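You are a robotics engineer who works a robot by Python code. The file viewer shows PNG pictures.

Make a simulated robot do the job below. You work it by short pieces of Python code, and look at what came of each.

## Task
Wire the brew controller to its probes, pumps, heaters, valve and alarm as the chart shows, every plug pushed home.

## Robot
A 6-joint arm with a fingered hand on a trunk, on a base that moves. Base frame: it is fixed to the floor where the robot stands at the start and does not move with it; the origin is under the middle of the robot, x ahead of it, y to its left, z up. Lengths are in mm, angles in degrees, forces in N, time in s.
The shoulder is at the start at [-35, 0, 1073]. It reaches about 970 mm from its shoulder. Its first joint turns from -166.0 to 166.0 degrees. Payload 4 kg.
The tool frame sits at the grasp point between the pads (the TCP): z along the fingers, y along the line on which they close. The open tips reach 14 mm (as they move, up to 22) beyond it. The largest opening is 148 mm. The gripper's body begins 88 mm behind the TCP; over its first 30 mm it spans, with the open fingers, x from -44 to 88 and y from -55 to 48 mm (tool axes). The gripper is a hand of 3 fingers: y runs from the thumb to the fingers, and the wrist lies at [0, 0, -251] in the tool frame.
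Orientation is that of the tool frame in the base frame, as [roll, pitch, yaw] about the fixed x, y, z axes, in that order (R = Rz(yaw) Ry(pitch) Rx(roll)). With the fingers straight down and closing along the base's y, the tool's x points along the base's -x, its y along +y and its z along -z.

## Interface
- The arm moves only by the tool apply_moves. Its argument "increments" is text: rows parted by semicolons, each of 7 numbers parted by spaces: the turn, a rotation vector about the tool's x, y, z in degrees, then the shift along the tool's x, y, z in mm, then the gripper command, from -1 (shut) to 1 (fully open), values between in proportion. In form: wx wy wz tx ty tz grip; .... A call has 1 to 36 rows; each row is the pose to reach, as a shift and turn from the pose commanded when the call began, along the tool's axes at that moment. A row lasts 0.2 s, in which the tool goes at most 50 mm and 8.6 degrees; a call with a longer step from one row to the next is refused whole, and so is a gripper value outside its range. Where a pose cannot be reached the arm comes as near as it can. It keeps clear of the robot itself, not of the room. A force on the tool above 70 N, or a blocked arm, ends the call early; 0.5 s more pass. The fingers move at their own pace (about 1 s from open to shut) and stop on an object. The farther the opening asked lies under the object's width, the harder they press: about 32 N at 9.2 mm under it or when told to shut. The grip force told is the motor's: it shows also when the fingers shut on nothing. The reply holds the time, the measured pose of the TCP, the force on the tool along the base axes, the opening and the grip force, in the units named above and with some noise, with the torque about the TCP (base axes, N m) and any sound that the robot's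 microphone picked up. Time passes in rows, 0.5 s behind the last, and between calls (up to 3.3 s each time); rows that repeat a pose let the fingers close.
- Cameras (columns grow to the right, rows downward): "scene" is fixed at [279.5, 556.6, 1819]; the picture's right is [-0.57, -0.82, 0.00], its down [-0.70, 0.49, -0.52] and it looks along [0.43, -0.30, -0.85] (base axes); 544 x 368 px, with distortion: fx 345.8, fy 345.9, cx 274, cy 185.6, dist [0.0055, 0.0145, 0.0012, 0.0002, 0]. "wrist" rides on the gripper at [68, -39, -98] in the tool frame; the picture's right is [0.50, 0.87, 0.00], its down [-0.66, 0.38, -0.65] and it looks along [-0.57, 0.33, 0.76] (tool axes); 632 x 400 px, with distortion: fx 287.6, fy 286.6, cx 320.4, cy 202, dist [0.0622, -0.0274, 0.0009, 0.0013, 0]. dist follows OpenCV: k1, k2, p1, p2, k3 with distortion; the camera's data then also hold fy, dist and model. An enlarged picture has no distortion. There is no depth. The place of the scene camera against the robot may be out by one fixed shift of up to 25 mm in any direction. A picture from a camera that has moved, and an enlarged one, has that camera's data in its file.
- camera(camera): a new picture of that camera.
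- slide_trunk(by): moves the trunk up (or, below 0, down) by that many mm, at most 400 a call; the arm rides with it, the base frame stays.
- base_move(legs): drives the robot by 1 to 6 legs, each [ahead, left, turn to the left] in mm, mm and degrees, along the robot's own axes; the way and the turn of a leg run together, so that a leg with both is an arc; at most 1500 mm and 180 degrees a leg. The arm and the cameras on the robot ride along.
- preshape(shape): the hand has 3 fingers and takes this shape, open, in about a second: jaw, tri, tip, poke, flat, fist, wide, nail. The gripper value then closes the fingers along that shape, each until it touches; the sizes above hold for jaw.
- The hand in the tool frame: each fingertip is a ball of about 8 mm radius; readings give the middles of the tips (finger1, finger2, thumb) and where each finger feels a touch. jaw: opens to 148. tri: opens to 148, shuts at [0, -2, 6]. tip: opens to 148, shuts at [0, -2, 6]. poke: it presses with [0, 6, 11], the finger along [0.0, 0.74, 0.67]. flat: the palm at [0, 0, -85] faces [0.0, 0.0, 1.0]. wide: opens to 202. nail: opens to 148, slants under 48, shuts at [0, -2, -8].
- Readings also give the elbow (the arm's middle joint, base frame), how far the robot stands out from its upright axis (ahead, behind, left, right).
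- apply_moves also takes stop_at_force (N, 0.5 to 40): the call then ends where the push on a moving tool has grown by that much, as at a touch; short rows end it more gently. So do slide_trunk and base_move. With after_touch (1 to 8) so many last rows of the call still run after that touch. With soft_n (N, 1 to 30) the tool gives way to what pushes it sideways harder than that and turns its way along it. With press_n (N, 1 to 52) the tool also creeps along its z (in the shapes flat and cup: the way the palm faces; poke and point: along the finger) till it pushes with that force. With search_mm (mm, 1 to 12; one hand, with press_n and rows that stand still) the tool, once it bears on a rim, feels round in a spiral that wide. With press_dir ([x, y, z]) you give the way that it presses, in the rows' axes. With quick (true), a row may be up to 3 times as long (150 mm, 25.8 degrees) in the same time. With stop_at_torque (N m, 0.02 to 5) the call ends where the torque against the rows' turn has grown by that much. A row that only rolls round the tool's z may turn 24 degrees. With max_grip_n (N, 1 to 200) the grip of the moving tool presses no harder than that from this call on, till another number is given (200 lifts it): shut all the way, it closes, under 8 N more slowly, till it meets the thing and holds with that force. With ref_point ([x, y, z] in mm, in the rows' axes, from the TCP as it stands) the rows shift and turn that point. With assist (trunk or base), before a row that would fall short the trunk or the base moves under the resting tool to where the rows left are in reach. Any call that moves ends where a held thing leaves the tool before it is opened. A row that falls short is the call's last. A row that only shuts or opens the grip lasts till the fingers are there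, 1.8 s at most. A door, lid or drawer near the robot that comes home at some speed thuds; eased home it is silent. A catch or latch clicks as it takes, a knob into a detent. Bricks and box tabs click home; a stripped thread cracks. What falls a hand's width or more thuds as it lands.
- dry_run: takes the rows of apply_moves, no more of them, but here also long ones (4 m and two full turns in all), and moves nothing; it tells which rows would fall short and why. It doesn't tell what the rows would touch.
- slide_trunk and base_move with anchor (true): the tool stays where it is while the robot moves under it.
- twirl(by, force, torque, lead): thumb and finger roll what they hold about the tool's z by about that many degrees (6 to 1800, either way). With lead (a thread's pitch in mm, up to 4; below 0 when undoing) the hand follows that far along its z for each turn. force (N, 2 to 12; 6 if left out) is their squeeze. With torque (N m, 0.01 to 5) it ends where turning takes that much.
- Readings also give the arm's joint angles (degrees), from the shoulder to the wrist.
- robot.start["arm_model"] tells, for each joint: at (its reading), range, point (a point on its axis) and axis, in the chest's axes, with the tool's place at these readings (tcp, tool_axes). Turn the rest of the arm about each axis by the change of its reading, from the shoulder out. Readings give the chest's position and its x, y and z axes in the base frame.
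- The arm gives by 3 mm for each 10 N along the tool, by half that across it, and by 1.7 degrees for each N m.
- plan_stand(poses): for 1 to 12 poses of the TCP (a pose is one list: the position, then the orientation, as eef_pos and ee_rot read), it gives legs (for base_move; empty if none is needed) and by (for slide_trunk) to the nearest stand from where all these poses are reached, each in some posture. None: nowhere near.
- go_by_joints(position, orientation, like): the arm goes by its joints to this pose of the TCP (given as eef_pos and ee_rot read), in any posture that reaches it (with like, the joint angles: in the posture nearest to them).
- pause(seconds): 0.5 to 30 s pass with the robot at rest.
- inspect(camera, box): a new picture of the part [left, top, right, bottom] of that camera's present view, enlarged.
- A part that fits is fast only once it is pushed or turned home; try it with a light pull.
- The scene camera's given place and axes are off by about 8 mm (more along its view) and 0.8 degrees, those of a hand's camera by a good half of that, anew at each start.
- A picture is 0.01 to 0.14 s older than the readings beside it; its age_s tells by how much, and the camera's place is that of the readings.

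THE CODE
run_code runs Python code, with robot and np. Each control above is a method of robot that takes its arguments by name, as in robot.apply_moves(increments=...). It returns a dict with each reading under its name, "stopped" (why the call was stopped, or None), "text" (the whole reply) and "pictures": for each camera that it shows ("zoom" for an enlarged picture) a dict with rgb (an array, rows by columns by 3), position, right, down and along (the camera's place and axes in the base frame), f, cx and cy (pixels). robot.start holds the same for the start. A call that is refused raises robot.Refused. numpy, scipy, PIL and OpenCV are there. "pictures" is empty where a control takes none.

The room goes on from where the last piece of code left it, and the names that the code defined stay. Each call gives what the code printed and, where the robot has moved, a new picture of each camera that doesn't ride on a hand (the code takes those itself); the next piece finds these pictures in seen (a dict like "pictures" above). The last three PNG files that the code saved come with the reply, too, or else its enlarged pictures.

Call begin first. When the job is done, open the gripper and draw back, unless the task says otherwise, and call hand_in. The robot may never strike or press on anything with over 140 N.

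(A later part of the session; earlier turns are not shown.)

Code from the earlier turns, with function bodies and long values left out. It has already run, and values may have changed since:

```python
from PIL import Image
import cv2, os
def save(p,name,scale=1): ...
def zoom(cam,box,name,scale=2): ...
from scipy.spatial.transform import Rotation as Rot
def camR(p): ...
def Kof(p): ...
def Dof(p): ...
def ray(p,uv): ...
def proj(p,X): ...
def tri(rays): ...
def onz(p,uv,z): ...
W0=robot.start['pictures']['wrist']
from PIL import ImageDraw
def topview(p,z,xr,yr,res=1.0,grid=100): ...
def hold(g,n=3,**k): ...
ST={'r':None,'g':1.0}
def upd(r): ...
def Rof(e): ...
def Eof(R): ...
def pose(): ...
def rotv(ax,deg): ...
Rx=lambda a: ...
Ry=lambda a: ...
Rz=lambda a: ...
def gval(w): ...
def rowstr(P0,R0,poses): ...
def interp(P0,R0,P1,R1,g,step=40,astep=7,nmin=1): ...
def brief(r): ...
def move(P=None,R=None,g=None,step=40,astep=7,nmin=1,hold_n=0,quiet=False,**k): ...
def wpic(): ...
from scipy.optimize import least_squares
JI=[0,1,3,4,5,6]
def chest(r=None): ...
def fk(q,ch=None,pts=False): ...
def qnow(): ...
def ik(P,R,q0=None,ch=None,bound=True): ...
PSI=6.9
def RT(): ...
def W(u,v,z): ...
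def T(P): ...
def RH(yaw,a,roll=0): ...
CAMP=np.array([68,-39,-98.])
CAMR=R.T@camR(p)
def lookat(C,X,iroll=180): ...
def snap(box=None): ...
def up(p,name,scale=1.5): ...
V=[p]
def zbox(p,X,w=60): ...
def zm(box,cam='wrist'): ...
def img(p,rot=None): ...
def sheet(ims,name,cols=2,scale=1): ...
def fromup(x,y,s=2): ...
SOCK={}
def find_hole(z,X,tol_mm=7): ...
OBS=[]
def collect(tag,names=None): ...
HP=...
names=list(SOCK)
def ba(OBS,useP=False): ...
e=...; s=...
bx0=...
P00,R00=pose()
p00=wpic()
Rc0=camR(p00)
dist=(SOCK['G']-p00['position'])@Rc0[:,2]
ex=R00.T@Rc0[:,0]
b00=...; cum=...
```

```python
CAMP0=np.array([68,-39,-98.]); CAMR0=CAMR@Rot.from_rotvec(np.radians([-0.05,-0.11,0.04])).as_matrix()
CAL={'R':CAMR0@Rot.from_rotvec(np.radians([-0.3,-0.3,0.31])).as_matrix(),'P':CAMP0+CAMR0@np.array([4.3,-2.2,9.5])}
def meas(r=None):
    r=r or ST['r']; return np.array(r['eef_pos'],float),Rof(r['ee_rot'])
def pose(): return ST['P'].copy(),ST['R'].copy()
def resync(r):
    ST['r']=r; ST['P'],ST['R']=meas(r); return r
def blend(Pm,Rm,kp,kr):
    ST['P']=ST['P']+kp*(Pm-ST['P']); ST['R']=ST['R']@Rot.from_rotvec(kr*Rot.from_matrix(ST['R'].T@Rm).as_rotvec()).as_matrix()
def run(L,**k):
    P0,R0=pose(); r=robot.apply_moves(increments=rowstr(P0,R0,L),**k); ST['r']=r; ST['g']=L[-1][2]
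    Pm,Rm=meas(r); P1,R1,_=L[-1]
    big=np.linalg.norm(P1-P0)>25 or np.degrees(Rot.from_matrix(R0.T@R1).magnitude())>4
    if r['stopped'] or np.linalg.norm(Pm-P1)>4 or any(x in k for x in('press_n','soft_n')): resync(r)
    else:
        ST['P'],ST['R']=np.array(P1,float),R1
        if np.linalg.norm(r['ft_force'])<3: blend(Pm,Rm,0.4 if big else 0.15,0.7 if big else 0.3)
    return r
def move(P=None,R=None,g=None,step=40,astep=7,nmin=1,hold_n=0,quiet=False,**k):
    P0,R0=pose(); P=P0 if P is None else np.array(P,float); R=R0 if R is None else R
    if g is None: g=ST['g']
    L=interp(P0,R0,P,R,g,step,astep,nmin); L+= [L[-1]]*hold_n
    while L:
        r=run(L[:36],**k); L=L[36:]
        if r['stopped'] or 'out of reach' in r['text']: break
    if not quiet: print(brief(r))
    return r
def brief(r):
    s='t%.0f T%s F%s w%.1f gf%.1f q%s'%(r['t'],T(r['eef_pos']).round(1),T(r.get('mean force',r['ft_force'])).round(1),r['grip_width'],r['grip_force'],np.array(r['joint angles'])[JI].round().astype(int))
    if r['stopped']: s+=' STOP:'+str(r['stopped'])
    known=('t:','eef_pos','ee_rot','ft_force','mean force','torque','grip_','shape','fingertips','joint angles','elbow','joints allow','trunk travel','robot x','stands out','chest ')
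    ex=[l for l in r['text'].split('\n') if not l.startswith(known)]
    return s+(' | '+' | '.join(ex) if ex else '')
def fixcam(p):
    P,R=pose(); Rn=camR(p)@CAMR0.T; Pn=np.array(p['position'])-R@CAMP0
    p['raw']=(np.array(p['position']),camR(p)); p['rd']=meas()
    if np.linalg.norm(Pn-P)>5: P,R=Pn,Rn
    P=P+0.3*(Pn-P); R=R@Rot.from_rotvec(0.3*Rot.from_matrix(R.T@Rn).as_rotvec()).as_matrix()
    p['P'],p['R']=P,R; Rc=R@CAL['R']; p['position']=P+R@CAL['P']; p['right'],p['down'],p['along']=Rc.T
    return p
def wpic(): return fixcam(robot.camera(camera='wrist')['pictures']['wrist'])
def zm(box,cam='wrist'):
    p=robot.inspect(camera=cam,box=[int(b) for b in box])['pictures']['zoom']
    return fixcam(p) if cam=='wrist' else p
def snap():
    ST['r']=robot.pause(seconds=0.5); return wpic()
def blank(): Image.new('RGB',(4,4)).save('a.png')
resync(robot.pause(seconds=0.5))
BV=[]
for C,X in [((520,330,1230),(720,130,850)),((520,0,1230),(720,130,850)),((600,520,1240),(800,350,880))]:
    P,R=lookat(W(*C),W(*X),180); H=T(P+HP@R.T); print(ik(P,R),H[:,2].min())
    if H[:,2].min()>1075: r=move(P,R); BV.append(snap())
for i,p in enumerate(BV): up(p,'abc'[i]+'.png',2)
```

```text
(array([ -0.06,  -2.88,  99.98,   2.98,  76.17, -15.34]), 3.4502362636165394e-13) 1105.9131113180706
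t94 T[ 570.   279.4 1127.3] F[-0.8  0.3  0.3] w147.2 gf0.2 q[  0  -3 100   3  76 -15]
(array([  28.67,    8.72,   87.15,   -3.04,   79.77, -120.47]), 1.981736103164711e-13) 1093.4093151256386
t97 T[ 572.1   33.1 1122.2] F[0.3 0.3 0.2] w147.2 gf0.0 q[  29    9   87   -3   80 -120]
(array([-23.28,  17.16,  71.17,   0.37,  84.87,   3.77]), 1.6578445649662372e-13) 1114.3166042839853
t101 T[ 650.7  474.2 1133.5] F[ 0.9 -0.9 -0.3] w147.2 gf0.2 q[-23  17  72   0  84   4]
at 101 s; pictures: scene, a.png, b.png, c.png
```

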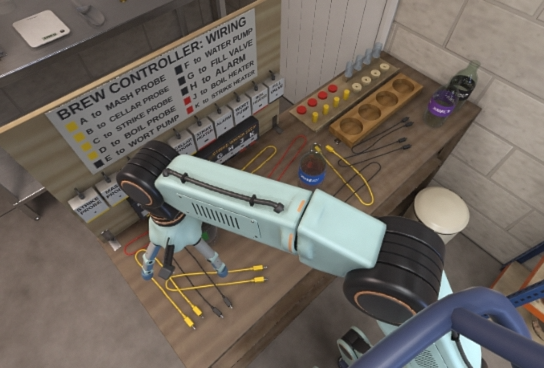

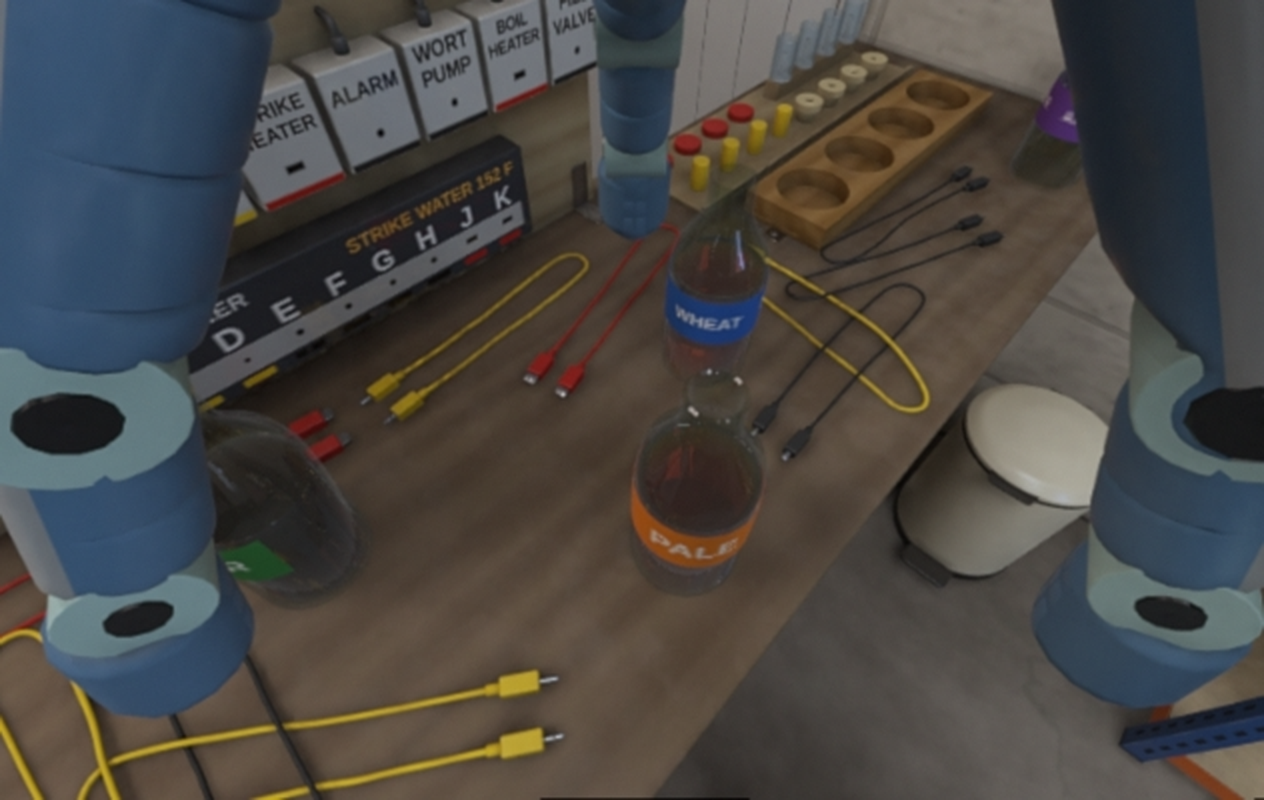

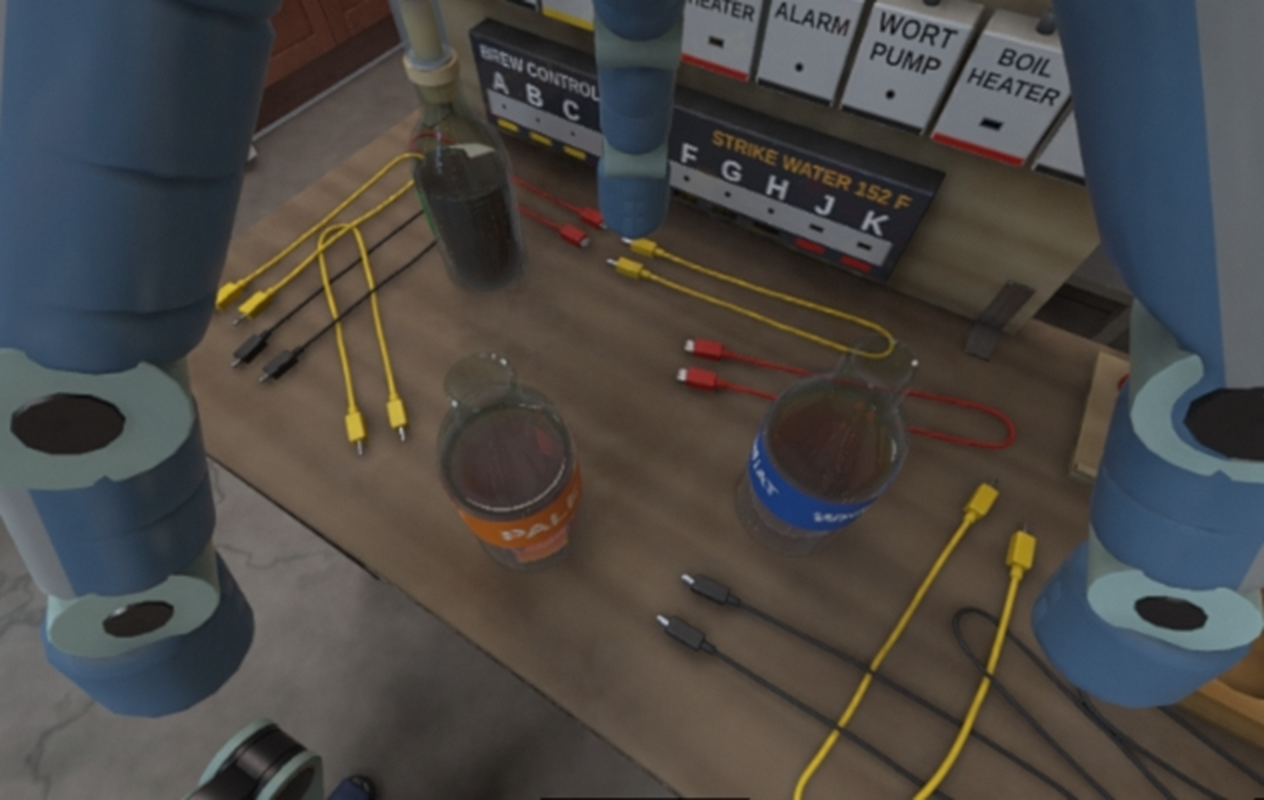

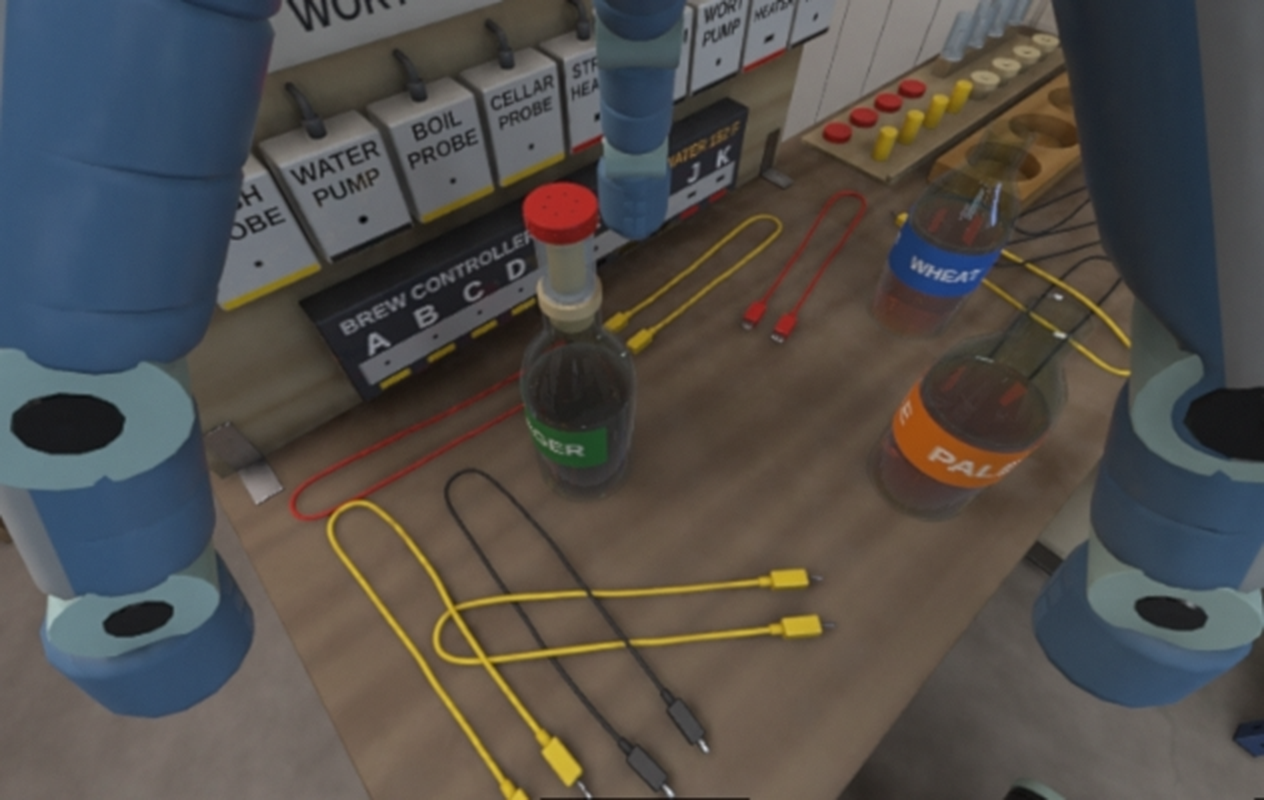

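```python
def tr(*a): X,e=tri([ray(p,fromup(*uv)) for p,uv in a]); return T(X),e
print('pale',tr((BV[0],(716,398)),(BV[1],(479,380))))
print('wheat',tr((BV[0],(730,190)),(BV[1],(882,368))))
print('y2a',tr((BV[0],(519,682)),(BV[1],(397,410)),(BV[2],(789,577))))
print('y2b',tr((BV[0],(521,741)),(BV[1],(355,425)),(BV[2],(801,625))))
print('red',tr((BV[0],(541,363)),(BV[1],(706,347)),(BV[2],(755,313))))
print('bung',tr((BV[1],(431,66)),(BV[2],(570,296))))
print('cap',T(tri([ray(BV[2],fromup(561,205)),ray(V[0],fromup(335,385))])[0]))
def overlay(p,polys,scale=2,cols=None):
    im=Image.fromarray(p['rgb'].astype(np.uint8)).resize((p['rgb'].shape[1]*scale,p['rgb'].shape[0]*scale),Image.LANCZOS); d=ImageDraw.Draw(im)
    for i,pl in enumerate(polys):
        pl=np.atleast_2d(pl); Xc=(pl-p['position'])@camR(p)
        if (Xc[:,2]<5).any() or (np.abs(Xc[:,:2]/Xc[:,2:])>1.6).any(): continue
        uv=(proj(p,pl)+0.5)*scale-0.5; c=(cols[i] if cols else (0,255,255))
        if len(uv)==1: x,y=uv[0]; d.line([(x-5,y),(x+5,y)],fill=c); d.line([(x,y-5),(x,y+5)],fill=c)
        else: d.line([tuple(x) for x in uv],fill=c)
    return im.rotate(180) if p['down'][2]>0 else im
def circ(u,v,z,r): a=np.linspace(0,2*np.pi,40); return np.array([W(u+r*np.cos(t),v+r*np.sin(t),z) for t in a])
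blank()
```

```text
pale (array([621.75, 158.47, 969.27]), [1.16, 1.16])
wheat (array([749.02, -17.68, 957.86]), [2.8, 2.8])
y2a (array([636.6 , 318.02, 774.54]), [1.21, 1.79, 0.65])
y2b (array([607.54, 339.17, 772.88]), [0.46, 0.66, 0.53])
red (array([848.32, 116.68, 774.7 ]), [0.25, 0.84, 0.7])
bung (array([826.59, 371.35, 975.3 ]), [0.3, 0.3])
cap [ 826.69  371.13 1041.07]
at 101 s; pictures: none, as the robot has not moved
```

```python
BOT={'pale':(622,158),'wheat':(750,-16),'lager':(826.6,371.2)}
polys=[]
for k,(u,v) in BOT.items():
    polys+=[circ(u,v,763,40),circ(u,v,850,40),circ(u,v,885,40),circ(u,v,968,17)]
for i,p in enumerate(BV):
    q=dict(p); q['rgb']=(255*(p['rgb']/255.)**0.7)
    overlay(q,polys).crop((250,100,1150,650)).save('abc'[i]+'.png')
```

```text
at 101 s; pictures: a.png, b.png, c.png
```

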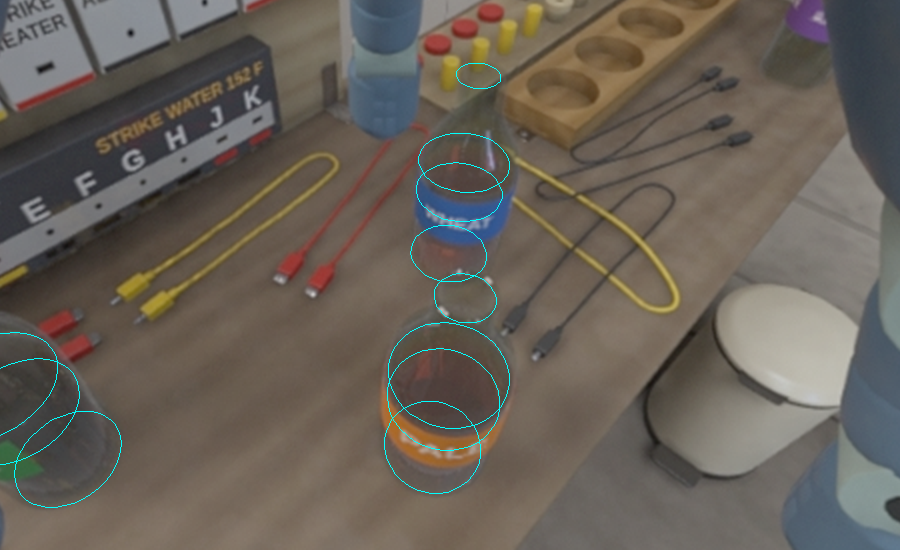

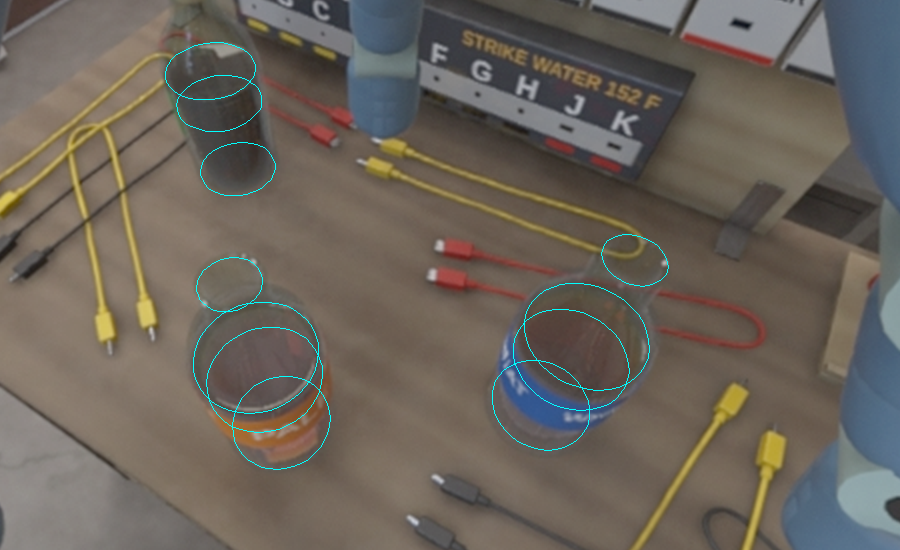

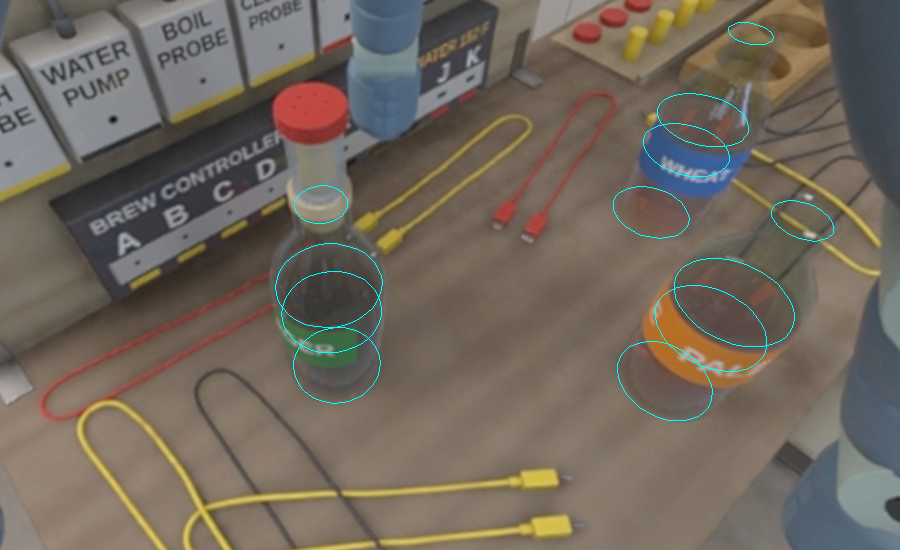

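```python
def basepose():
    x,y,h=ST['r']['robot x, y, heading']; t=T([x,y,0]); return t[0],t[1],h-PSI
def base_to(u,v,h=0,**k):
    u0,v0,h0=basepose(); d=Rz(-h0)@np.array([u-u0,v-v0,0])
    legs=[[float(d[0]),float(d[1]),float(h-h0) if abs(h-h0)<3 else 0.]]
    if abs(h-h0)>=3: legs.append([0,0,float(h-h0)])
    r=robot.base_move(legs=legs,**k); s=r['stopped']; resync(r); resync(robot.pause(seconds=0.5)); print('base',np.round(basepose(),1),s,brief(r)); return r
print(basepose())
r=move(W(560,280,1180),RH(0,0,120))
base_to(190,-40)
RV=[]
for C,X in [((560,-300,1200),(780,-500,780)),((640,-150,1200),(780,-450,780))]:
    P,R=lookat(W(*C),W(*X),180); H=T(P+HP@R.T); print(ik(P,R),H[:,2].min())
    if H[:,2].min()>1050: r=move(P,R); RV.append(snap())
for i,p in enumerate(RV): up(p,'abc'[i]+'.png',2)
```

```text
(np.float64(195.04352461856806), np.float64(269.11721146066833), 0.39999999999999947)
t103 T[ 560.3  280.  1178.6] F[ 0.1 -0.   0.1] w147.2 gf0.0 q[ -2  -7  96   0  81 -58]
base [187.  -45.9  -0.2] None t106 T[ 554.1  -32.5 1180.7] F[-0.2  0.4 -0.4] w147.2 gf0.0 q[ -2  -7  96  -1  81 -57]
(array([ 36.47,  23.07,  70.01,   6.27,  84.64, -55.14]), 2.7694947624282185e-13) 1072.0676649355785
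t109 T[ 611.  -348.  1094.1] F[0.4 0.2 0.4] w147.2 gf0.0 q[ 37  23  70   6  85 -55]
(array([ 20.81,  18.75,  74.38,   5.26,  79.71, -16.81]), 2.5924825536664435e-13) 1080.463563651252
t111 T[ 669.1 -215.5 1098.3] F[ 0.5  0.1 -0.1] w147.2 gf0.0 q[ 20  18  75   5  79 -17]
at 111 s; pictures: scene, a.png, b.png
```

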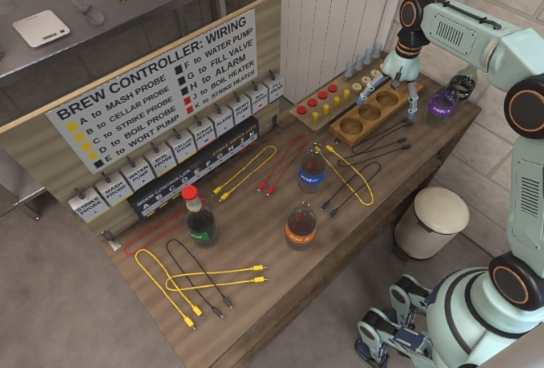

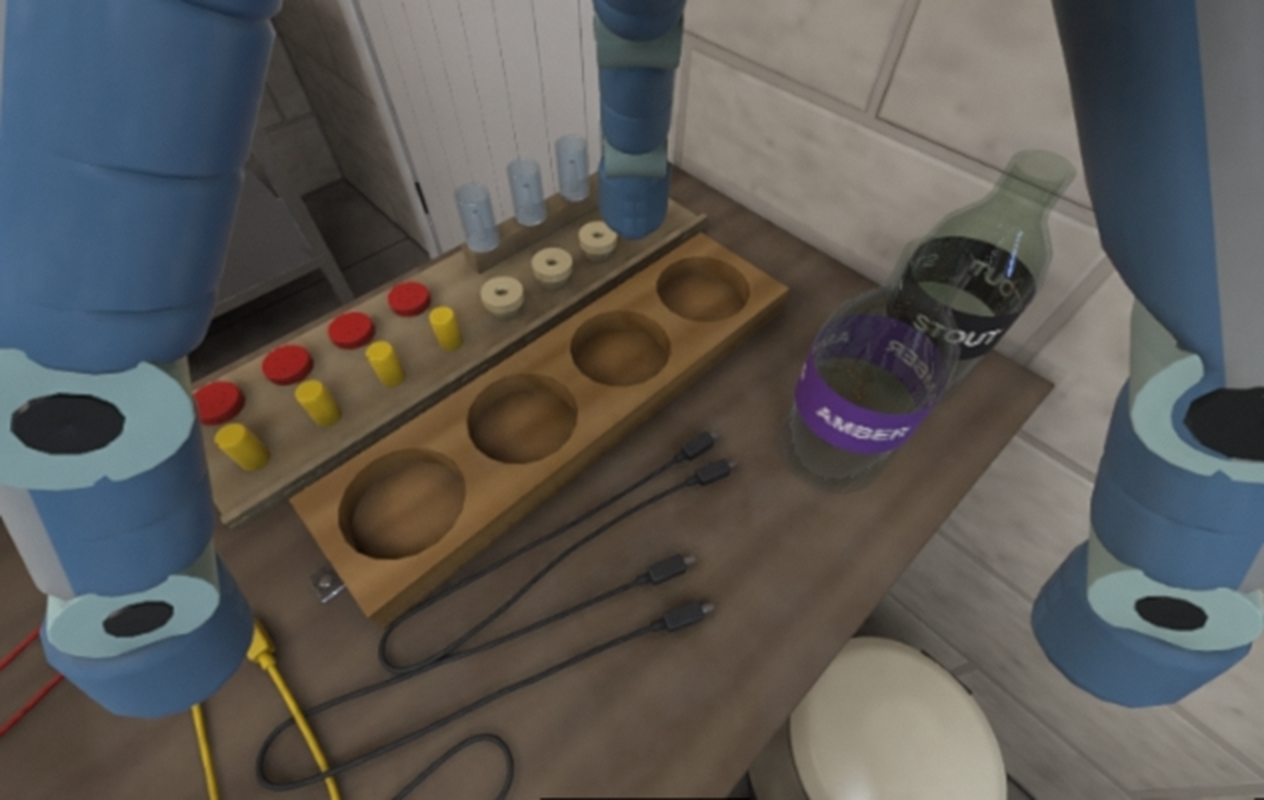

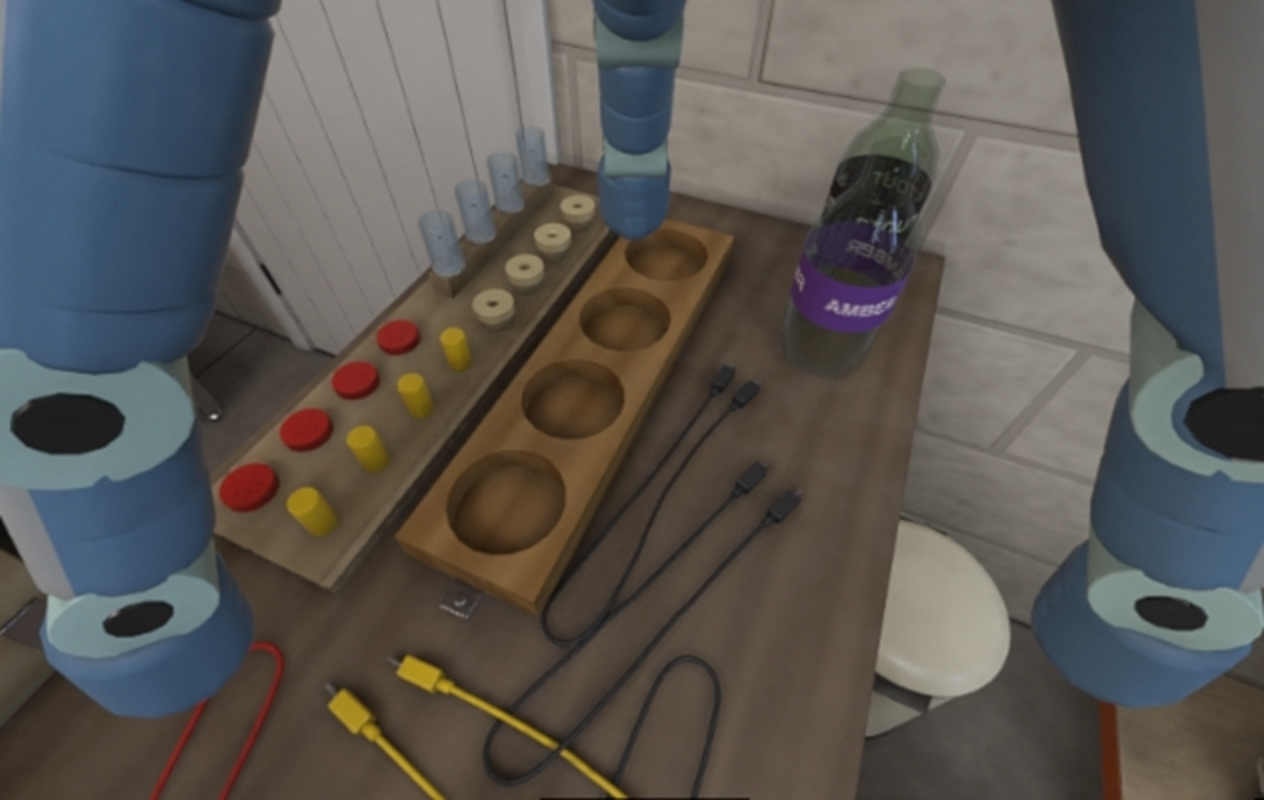

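```python
for nm,a,b in [('h1',(402,503),(506,502)),('h2',(523,418),(573,399)),('h3',(620,348),(624,319)),('h4',(702,288),(665,255)),('c1',(290,497),(395,538)),('c2',(370,616),(532,605)),('k4a',(699,445),(723,378)),('k4b',(712,472),(745,394)),('k3a',(667,568),(751,476)),('k3b',(685,616),(783,505)),('corner',(1054,384),(944,258))]:
    print(nm,tr((RV[0],a),(RV[1],b)))
def topT(p,z,ur,vr,res=1.0,grid=50,gamma=0.8):
    q=dict(p); q['position']=T(p['position'])
    for k in('right','down','along'): q[k]=T(p[k])
    q['rgb']=255*(p['rgb']/255.)**gamma
    return topview(q,z,ur,vr,res,grid)
topT(RV[0],795,(700,900),(-700,-230),0.4).save('a.png')
topT(RV[0],765,(470,800),(-800,-150),0.6).save('b.png')
```

```text
h1 (array([ 811.39, -306.64,  795.94]), [0.36, 0.36])
h2 (array([ 811.86, -417.18,  795.31]), [0.45, 0.45])
h3 (array([ 811.99, -525.5 ,  797.27]), [0.5, 0.5])
h4 (array([ 812.64, -633.88,  798.31]), [0.04, 0.04])
c1 (array([ 870.09, -249.74,  795.62]), [0.81, 0.81])
c2 (array([ 756.71, -249.67,  789.42]), [0.48, 0.48])
k4a (array([ 703.89, -516.41,  771.  ]), [0.15, 0.15])
k4b (array([ 678.8 , -504.37,  773.  ]), [0.2, 0.2])
k3a (array([ 648.41, -421.29,  773.06]), [0.3, 0.3])
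k3b (array([ 617.04, -407.34,  770.51]), [0.67, 0.67])
corner (array([ 532.98, -798.25,  766.64]), [0.52, 0.52])
at 111 s; pictures: a.png, b.png
```

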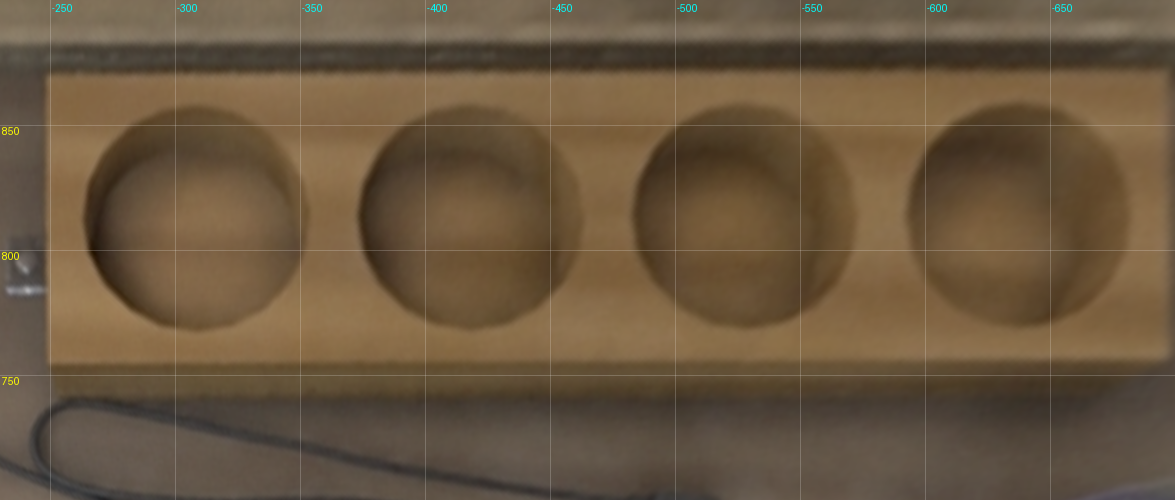

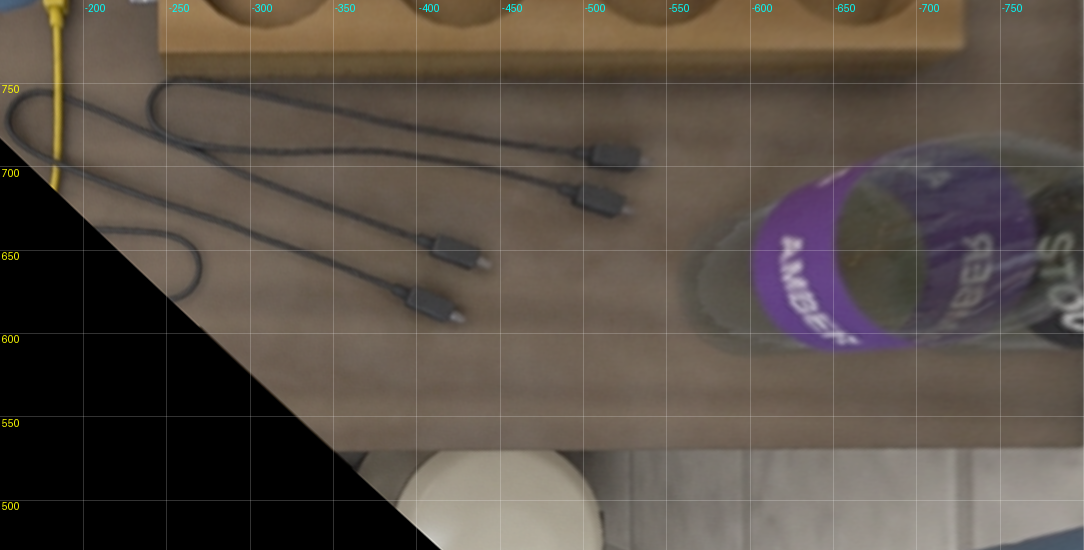

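```python
print(tr((RV[0],(262,645)),(RV[1],(420,672))), T(onz(RV[1],fromup(420,672),770)),T(onz(RV[1],fromup(350,710),770)))
X=onz(RV[1],fromup(420,672),770); x=T(X); YV=[]
for d,ro in [((-130,0,200),180),((-60,-140,190),180)]:
    P,R=lookat(W(*(x+d)),X,ro); H=T(P+HP@R.T); print(ik(P,R),H)
```

```text
(array([ 807.37, -185.19,  760.73]), [3.46, 3.46]) [ 807.19 -185.89  770.  ] [ 833.83 -149.94  770.  ]
(array([ 12.7 ,  44.65,  67.72,   0.36,  65.72, -73.01]), 1.2158592151616538e-13) [[ 696.26 -104.33  854.27]
 [ 831.76 -183.48  835.84]
 [ 695.04 -264.21  854.6 ]
 [ 775.57 -186.05 1110.98]
 [ 651.87 -186.12  973.46]
 [ 724.11 -155.99 1117.98]
 [ 827.02 -216.1  1103.98]
 [ 805.34 -134.12 1106.86]
 [ 745.8  -237.98 1115.1 ]]
(array([  18.04,   48.73,   60.05,    1.02,   62.12, -145.25]), 3.7265069158737454e-13) [[ 684.22 -265.77  846.73]
 [ 810.8  -171.34  841.83]
 [ 830.68 -329.9   846.94]
 [ 780.38 -248.83 1110.04]
 [ 737.34 -349.46  960.93]
 [ 732.31 -284.69 1111.9 ]
 [ 828.45 -212.97 1108.18]
 [ 744.48 -200.77 1108.9 ]
 [ 816.28 -296.89 1111.19]]
at 111 s; pictures: none, as the robot has not moved
```

```python
def toolcam(cal=None):
    cal=cal or CAL; q={k:W0[k] for k in('f','fy','cx','cy','dist')}; q['position']=cal['P']; q['right'],q['down'],q['along']=cal['R'].T; return q
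def onplane(p,uv,n,c):
    o,d=ray(p,uv); return o+d*(c-o@n)/(d@n)
n1=np.array([np.sin(np.radians(30)),-np.cos(np.radians(30)),0]); nt=np.array([1.,0,0])
for cal in (CAL,{'P':CAMP0,'R':CAMR0}):
  tc=toolcam(cal); print(cal['P'])
  for nm,uv,n in [('t hub1',(278/2,398/2),nt),('f hub1',(917/2,403/2),n1),('t hub2',(502/2,346/2),nt),('f hub2',(753/2,318/2),n1),('o t1',(15/1.5,280/1.5),nt),('o f1',(900/1.5,282/1.5),n1),('o t2',(70/1.5,140/1.5),nt),('o f2',(843/1.5,135/1.5),n1)]:
    X=onplane(tc,uv,n,10); print(nm,'r %.1f z %.1f'%(np.hypot(*(X-10*n)[:2]),X[2]))
ims=[]
for cal in (CAL,{'P':CAMP0,'R':CAMR0}):
    tc=toolcam(cal); tc['rgb']=w_jaw['rgb']; polys=[]
    for th in (30,150,270):
        c=np.array([14.8*np.cos(np.radians(th)),14.8*np.sin(np.radians(th)),6]); d=c-tc['position']; d/=np.linalg.norm(d); e1=np.cross(d,[0,0,1]); e1/=np.linalg.norm(e1); e2=np.cross(d,e1)
        polys+=[c,np.array([c+8*(np.cos(t)*e1+np.sin(t)*e2) for t in np.linspace(0,6.3,30)])]
    tc2=dict(tc); im=overlay(tc2,polys,4); ims.append(im.crop((900,450,1650,1100)))
sheet(ims,'a.png')
```

```text
[ 66.21 -33.   -89.38]
t hub1 r 47.1 z -40.4
f hub1 r 45.6 z -41.0
t hub2 r 26.1 z -15.7
f hub2 r 30.9 z -12.0
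o t1 r 65.3 z -47.4
o f1 r 66.0 z -49.3
o t2 r 77.0 z -18.3
o f2 r 76.8 z -18.7
[ 68. -39. -98.]
t hub1 r 53.3 z -47.1
f hub1 r 45.4 z -43.4
t hub2 r 31.5 z -21.2
f hub2 r 28.9 z -10.8
o t1 r 72.0 z -54.5
o f1 r 68.3 z -52.7
o t2 r 84.2 z -24.5
o f2 r 80.7 z -17.9
at 111 s; pictures: a.png
```

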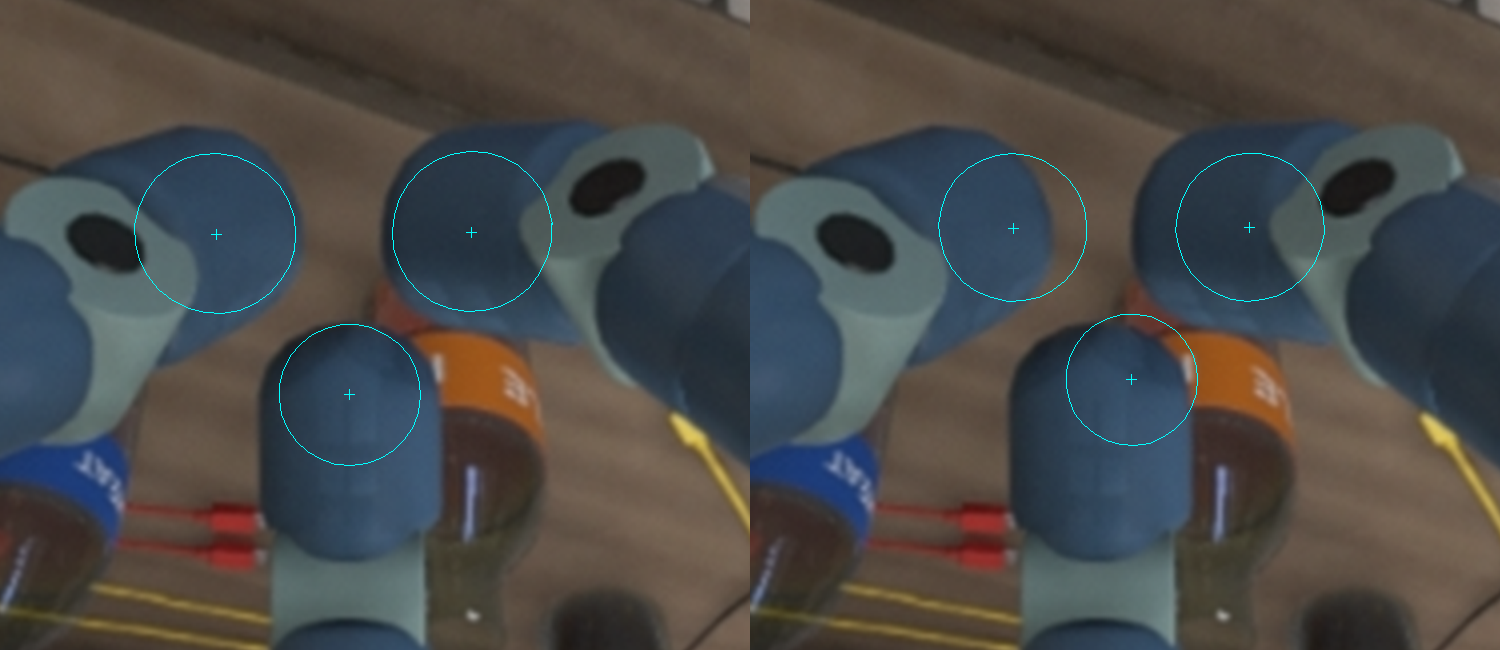

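```python
ZT=763.0
BOT={'pale':(622,158),'wheat':(750,-16),'lager':(826.6,371.2),'amber':(630,-605),'stout':(630,-720)}
def hand_spheres(w):
    f=(w-14.6)/(148-14.6); S=[]
    J=np.array([[36,-92],[46.5+19*f,-41-7*f],[28.5+48.5*f,-14-4.5*f],[14.8+67.2*f,6]])
    for th in (30,150,270):
        c,s=np.cos(np.radians(th)),np.sin(np.radians(th))
        for (a,b),rad in [(J[0],13),((J[0]+J[1])/2,12),(J[1],13),((J[1]+J[2])/2,11),(J[2],11),(J[3],8.5)]: S.append([a*c,a*s,b,rad])
    S+=[[0,0,-125,48],[0,0,-160,48],[0,0,-200,55],[0,0,-251,72],[72,-41,-104,24],[55,-32,-135,18]]
    return np.array(S,float)
def boxd(X,lo,hi):
    d=np.maximum(np.maximum(np.array(lo)-X,X-np.array(hi)),0); ins=np.minimum(np.max(np.maximum(np.array(lo)-X,X-np.array(hi)),1),0)
    return np.linalg.norm(d,axis=1)+ins
def cyld(X,c,r,z0,z1):
    a=np.hypot(X[:,0]-c[0],X[:,1]-c[1])-r; b=np.maximum(z0-X[:,2],X[:,2]-z1)
    return np.hypot(np.maximum(a,0),np.maximum(b,0))+np.minimum(np.maximum(a,b),0)
def obst(X,skip=()):
    D={'table':boxd(X,[528,-800,0],[1070,630,ZT]),'panel':boxd(X,[994,-122,790],[1060,620,1035]),'board':boxd(X,[1022,-130,700],[1060,630,1400]),
       'rack':boxd(X,[755,-692,700],[872,-248,797]),'tray':np.minimum(boxd(X,[875,-790,700],[1050,-195,815]),boxd(X,[950,-790,700],[1050,-500,890])),'wall':X[:,1]+800}
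    for k,c in BOT.items():
        d=np.minimum(np.minimum(cyld(X,c,44,ZT,905),cyld(X,c,33,ZT,930)),cyld(X,c,21,ZT,1043 if k=='lager' else 970)); D[k]=d
    return {k:v for k,v in D.items() if k not in skip}
def clear(P,R,w=None,q=None,skip=(),ch=None,full=False):
    w=(ST['g']+1)*74 if w is None else w; S=hand_spheres(w); X=P+S[:,:3]@R.T; rad=S[:,3]
    if q is not None:
        J=fk(q,ch,True)[2]; A=[J[2]+(J[4]-J[2])*t for t in np.linspace(0,1,7)]+[J[1]+(J[2]-J[1])*t for t in (0.4,0.7)]
        X=np.r_[X,A]; rad=np.r_[rad,[85,75,70,65,65,65,70,70,75]]
    D={k:float((v-rad).min()) for k,v in obst(T(X),skip).items()}
    if full: return {k:round(v) for k,v in D.items() if v<60}
    k=min(D,key=D.get); return round(D[k],1),k
def checkpath(P,R,w=None,skip=(),start=None,q=None):
    P0,R0=start or pose(); q=qnow() if q is None else q; worst=(1e9,''); emax=0; dq=0
    for p,r,_ in interp(P0,R0,np.array(P,float),R,0,30,6):
        qn,e=ik(p,r,q); dq=max(dq,abs(qn-q).max()); q=qn; emax=max(emax,e); worst=min(worst,clear(p,r,w,q,skip))
    return worst,round(emax,1),round(dq),q.round()
def go(P,R=None,g=None,margin=12,skip=(),**k):
    R=pose()[1] if R is None else R; w=(max(ST['g'],ST['g'] if g is None else g)+1)*74
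    c=checkpath(P,R,w,skip); now=clear(*pose(),w,qnow(),skip)[0]
    if c[0][0]<min(margin,now-1) or c[1]>1 or c[2]>40: raise Exception('unsafe path %s'%(c,))
    return move(P,R,g,**k)
X=W(807,-186,770)
r=move(g=gval(90),hold_n=2)
for d in [(-120,-40,210),(-40,-130,200),(-130,-130,170)]:
    P,R=lookat(W(*(T(X)+d)),X,180); print(checkpath(P,R))
```

```text
t113 T[ 668.8 -215.8 1098.3] F[-0.1 -0.  -0. ] w89.7 gf0.1 q[ 21  18  75   5  79 -17]
((66.4, 'rack'), 0.0, 5, array([ 13.,  46.,  64.,  -3.,  69., -90.]))
((55.3, 'rack'), 0.0, 6, array([  16.,   50.,   57.,   -4.,   64., -147.]))
((37.0, 'rack'), 0.0, 6, array([  22.,   42.,   77.,   12.,   51., -134.]))
at 113 s; pictures: scene
```

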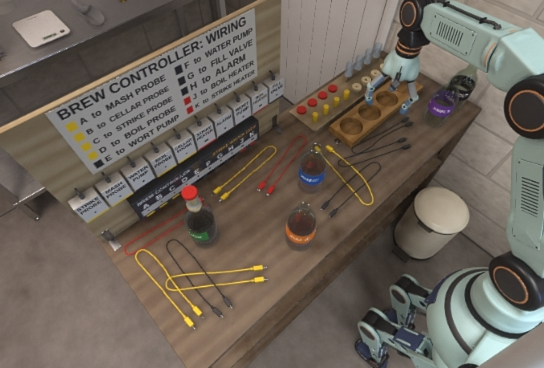

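```python
YV=[]
for d in [(-120,-40,210),(-40,-130,200),(-130,-130,170)]:
    P,R=lookat(W(*(T(X)+d)),X,180); go(P,R); p=snap(); YV.append(zm(zbox(p,X,100)))
sheet([img(p) for p in YV],'a.png',cols=2)
```

```text
t116 T[ 745.4 -206.5  871.1] F[-0.1  0.3  0.2] w89.7 gf0.2 q[ 13  46  64  -3  69 -91]
t119 T[ 786.8 -252.7  862.2] F[0.3 0.2 0.4] w89.7 gf0.0 q[  16   50   56   -5   64 -147]
t121 T[ 738.8 -254.2  851. ] F[-0.1 -0.9 -0.9] w89.8 gf0.0 q[  22   42   76   12   51 -134]
at 121 s; pictures: scene, a.png
```

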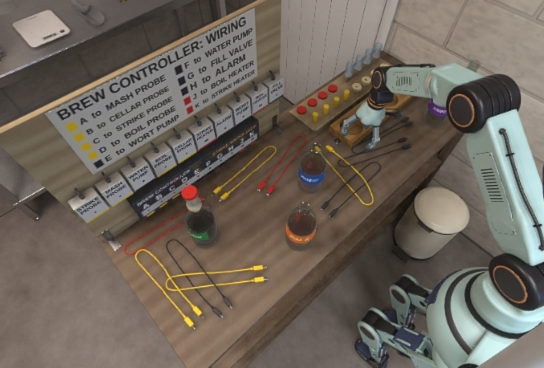

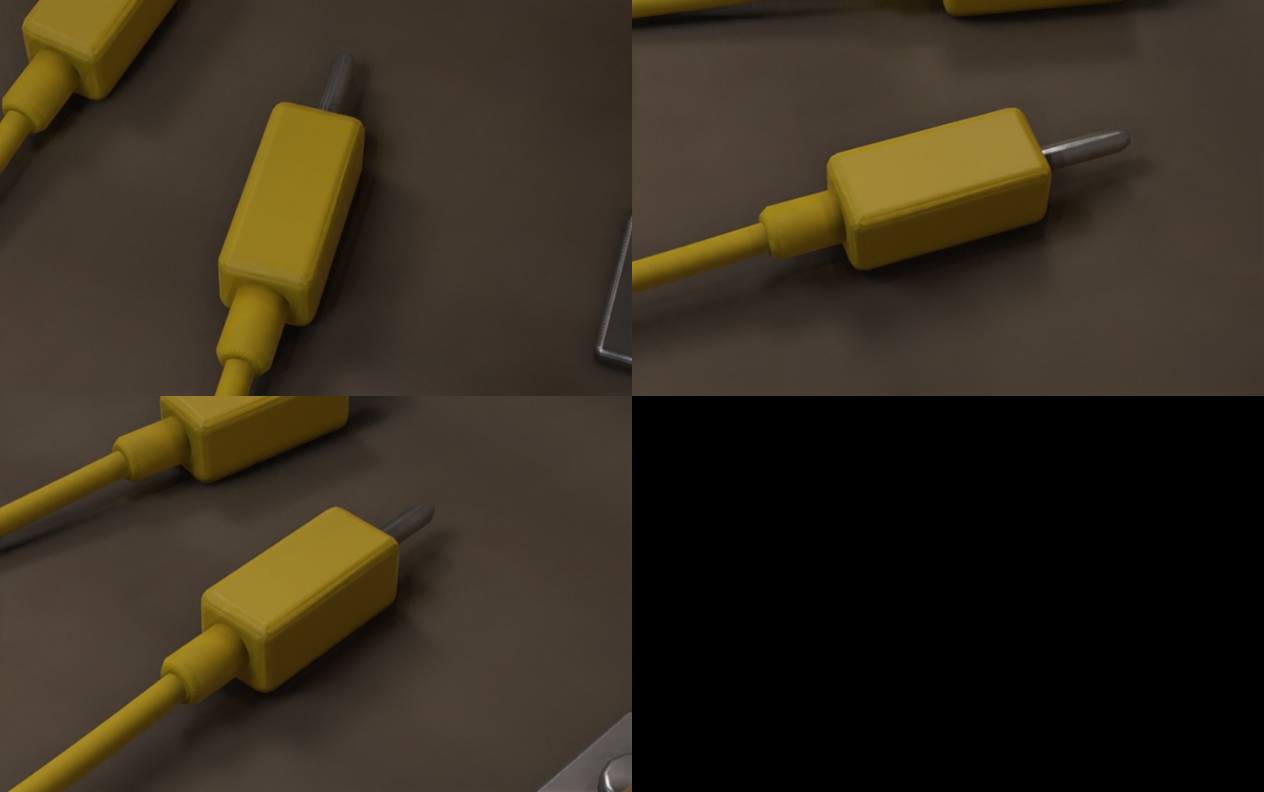

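```python
from scipy.spatial import ConvexHull
_sph=np.array([[np.cos(a)*np.cos(b),np.sin(a)*np.cos(b),np.sin(b)] for a in np.linspace(0,np.pi/2,4) for b in np.linspace(0,np.pi/2,4)])
_sg=np.array([[i,j,k] for i in(-1,1) for j in(-1,1) for k in(-1,1)])
_ca=np.linspace(0,2*np.pi,17)[:-1]
def rbox(c,s,r): return np.concatenate([c+g*(np.array(s)/2-r+r*_sph) for g in _sg])
def cylp(x0,x1,r,ch=0.8): return np.concatenate([np.c_[np.full(16,x),rr*np.cos(_ca),rr*np.sin(_ca)] for x,rr in((x0,r-ch),(x0+ch,r),(x1-ch,r),(x1,r-ch))])
# plug frame: origin at body centre, x toward pin, y across, z up
DIM={'Y':dict(L=30,W=15,H=12,r=1.5,bl=12,br=4,pl=14,pr=1.75)}
def parts(D):
    P=[rbox(np.zeros(3),(D['L'],D['W'],D['H']),D['r']),cylp(-D['L']/2-D['bl'],-D['L']/2+2,D['br'])]
    P.append(rbox(np.array([D['L']/2+D['pl']/2-1,0,0]),(D['pl']+2,D['pw'],D['ph']),0.4) if 'pw' in D else cylp(D['L']/2-2,D['L']/2+D['pl'],D['pr'],0.7))
    return P
def pin_proj(p,X):
    Xc=(X-p['position'])@camR(p); K=Kof(p)
    if p.get('dist',None) is not None and np.abs(Dof(p)).sum()>0: return proj(p,X)
    return Xc[:,:2]/Xc[:,2:]*[K[0,0],K[1,1]]+K[:2,2]
def sdist(uv,pts):
    E=ConvexHull(uv).equations; return (pts@E[:,:2].T+E[:,2]).max(1)
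def masks(p,col):
    a=cv2.GaussianBlur(p['rgb'].astype(np.float32),(0,0),1.0); Rr,G,B=a[...,0],a[...,1],a[...,2]; s=Rr+G+B+6
    fing=((B-Rr)/s>0.075)|((G-Rr)/s>0.04)
    if col=='Y': m=((np.minimum(Rr,G*1.25)-B)/s>0.30)&(G>0.55*Rr)
    elif col=='R': m=((Rr-np.maximum(G,B))/s>0.25)
    else: m=((Rr-B)/s<0.028)&(s<3*KMAX[0])&~fing
    m=cv2.morphologyEx(m.astype(np.uint8),cv2.MORPH_OPEN,np.ones((3,3),np.uint8)); m=cv2.morphologyEx(m,cv2.MORPH_CLOSE,np.ones((5,5),np.uint8))
    fing=cv2.morphologyEx(fing.astype(np.uint8),cv2.MORPH_OPEN,np.ones((5,5),np.uint8))
    return m,fing
KMAX=[75]
def contour_pts(p,col,fd=7):
    m,f=masks(p,col); f=cv2.dilate(f,np.ones((2*fd+1,2*fd+1),np.uint8))
    cs,_=cv2.findContours(m,cv2.RETR_LIST,cv2.CHAIN_APPROX_NONE); cs=[c[:,0] for c in cs if len(c)>40]
    if not cs: return np.zeros((0,2))
    c=np.concatenate(cs); h,w=m.shape; ok=(f[c[:,1],c[:,0]]==0)&(c[:,0]>2)&(c[:,1]>2)&(c[:,0]<w-3)&(c[:,1]<h-3)
    return c[ok][::2].astype(float)
def silres(p,pts,Pp,Rp,PT):
    s=p['f']/((Pp-p['position'])@p['along'])
    return (np.min([sdist(pin_proj(p,Pp+q@Rp.T),pts) for q in PT[:2]],0)+0.5)/s
def select(p,pts,Pp,Rp,D,tol):
    if len(pts)==0: return pts
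    d=silres(p,pts,Pp,Rp,parts(D)); e=pin_proj(p,Pp+np.array([[-D['L']/2-D['bl']+2,0,0],[0,0,0]])@Rp.T); ax=e[1]-e[0]
    cab=sdist(pin_proj(p,Pp+cylp(-D['L']/2-D['bl']-25,-D['L']/2-D['bl']+1,3.2)@Rp.T),pts)<0
    return pts[(abs(d)<tol)&~cab]
def draw(p,Pp,Rp,D,pts=None,gamma=0.75,extra=()):
    im=Image.fromarray((255*(p['rgb']/255.)**gamma).astype(np.uint8)); d=ImageDraw.Draw(im)
    if Pp is not None:
      for q in parts(D):
        uv=pin_proj(p,Pp+q@Rp.T); h=uv[ConvexHull(uv).vertices]; d.line([tuple(x) for x in h]+[tuple(h[0])],fill=(0,255,255))
    if pts is not None:
        for x,y in pts[::3]: d.point((x,y),fill=(255,0,255))
    for X in extra:
        x,y=pin_proj(p,np.atleast_2d(X))[0]; d.line([(x-7,y),(x+7,y)],fill=(0,255,0)); d.line([(x,y-7),(x,y+7)],fill=(0,255,0))
    return im.rotate(180) if p['down'][2]>0 else im
def fit_dims(PV,col,x0,keys=('L','W','H','bl','br')):
    D=dict(DIM[col]); C=[contour_pts(p,col) for p in PV]; x=np.r_[x0,[D[k] for k in keys],np.zeros(2*len(PV))]; n=4+len(keys)
    def unpack(x):
        D.update({k:x[4+i] for i,k in enumerate(keys)}); return W(*x[:3]),RT()@Rz(x[3])
    for tol in (4,2,1):
        Pp,Rp=unpack(x); S=[select(p,c,Pp+camR(p)[:,:2]@x[n+2*i:n+2*i+2],Rp,D,tol) for i,(p,c) in enumerate(zip(PV,C))]
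        def f(x):
            Pp,Rp=unpack(x); PT=parts(D); return np.concatenate([silres(p,s,Pp+camR(p)[:,:2]@x[n+2*i:n+2*i+2],Rp,PT) for i,(p,s) in enumerate(zip(PV,S))]+[x[n:]*0.3])
        s=least_squares(f,x,loss='soft_l1',f_scale=0.15,diff_step=None,x_scale=1.0,max_nfev=30); x=s.x
    Pp,Rp=unpack(x); print(x[:4],{k:round(v,2) for k,v in D.items()},x[n:],np.median(abs(s.fun)))
    return D,[draw(p,Pp+camR(p)[:,:2]@x[n+2*i:n+2*i+2],Rp,D,S[i]) for i,p in enumerate(PV)],x
def rp(p,x,y): h,w=p['rgb'].shape[:2]; return (w-1-x,h-1-y) if p['down'][2]>0 else (x,y)
def trz(*a): X,e=tri([ray(p,rp(p,*uv)) for p,uv in a]); return T(X),e
tip=trz((YV[0],(346,53)),(YV[1],(1130-632,136)),(YV[2],(434,508-396))); bt=trz((YV[0],(240,362)),(YV[1],(768-632,234)),(YV[2],(172,683-396))); print(tip,bt,np.linalg.norm(tip[0]-bt[0]))
d=tip[0]-bt[0]; yaw=np.degrees(np.arctan2(d[1],d[0])); c=tip[0]-d/np.linalg.norm(d)*29
D,ims,x=fit_dims(YV,'Y',np.r_[c,yaw]); sheet(ims,'a.png')
```

```text
(array([ 834.45, -182.21,  766.34]), [0.94, 0.65, 0.49]) (array([ 782.96, -183.69,  768.31]), [0.76, 0.64, 0.41]) 51.55307930753314
[ 706.75 -278.28  939.55    2.16] {'L': np.float64(3.0), 'W': np.float64(1.76), 'H': np.float64(1.9), 'r': 1.5, 'bl': np.float64(1.72), 'br': np.float64(0.4), 'pl': 14, 'pr': 1.75} [ 59.57  16.55 -65.45   0.21  -1.72 -34.08] 0.1623238135784743
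at 121 s; pictures: a.png
```

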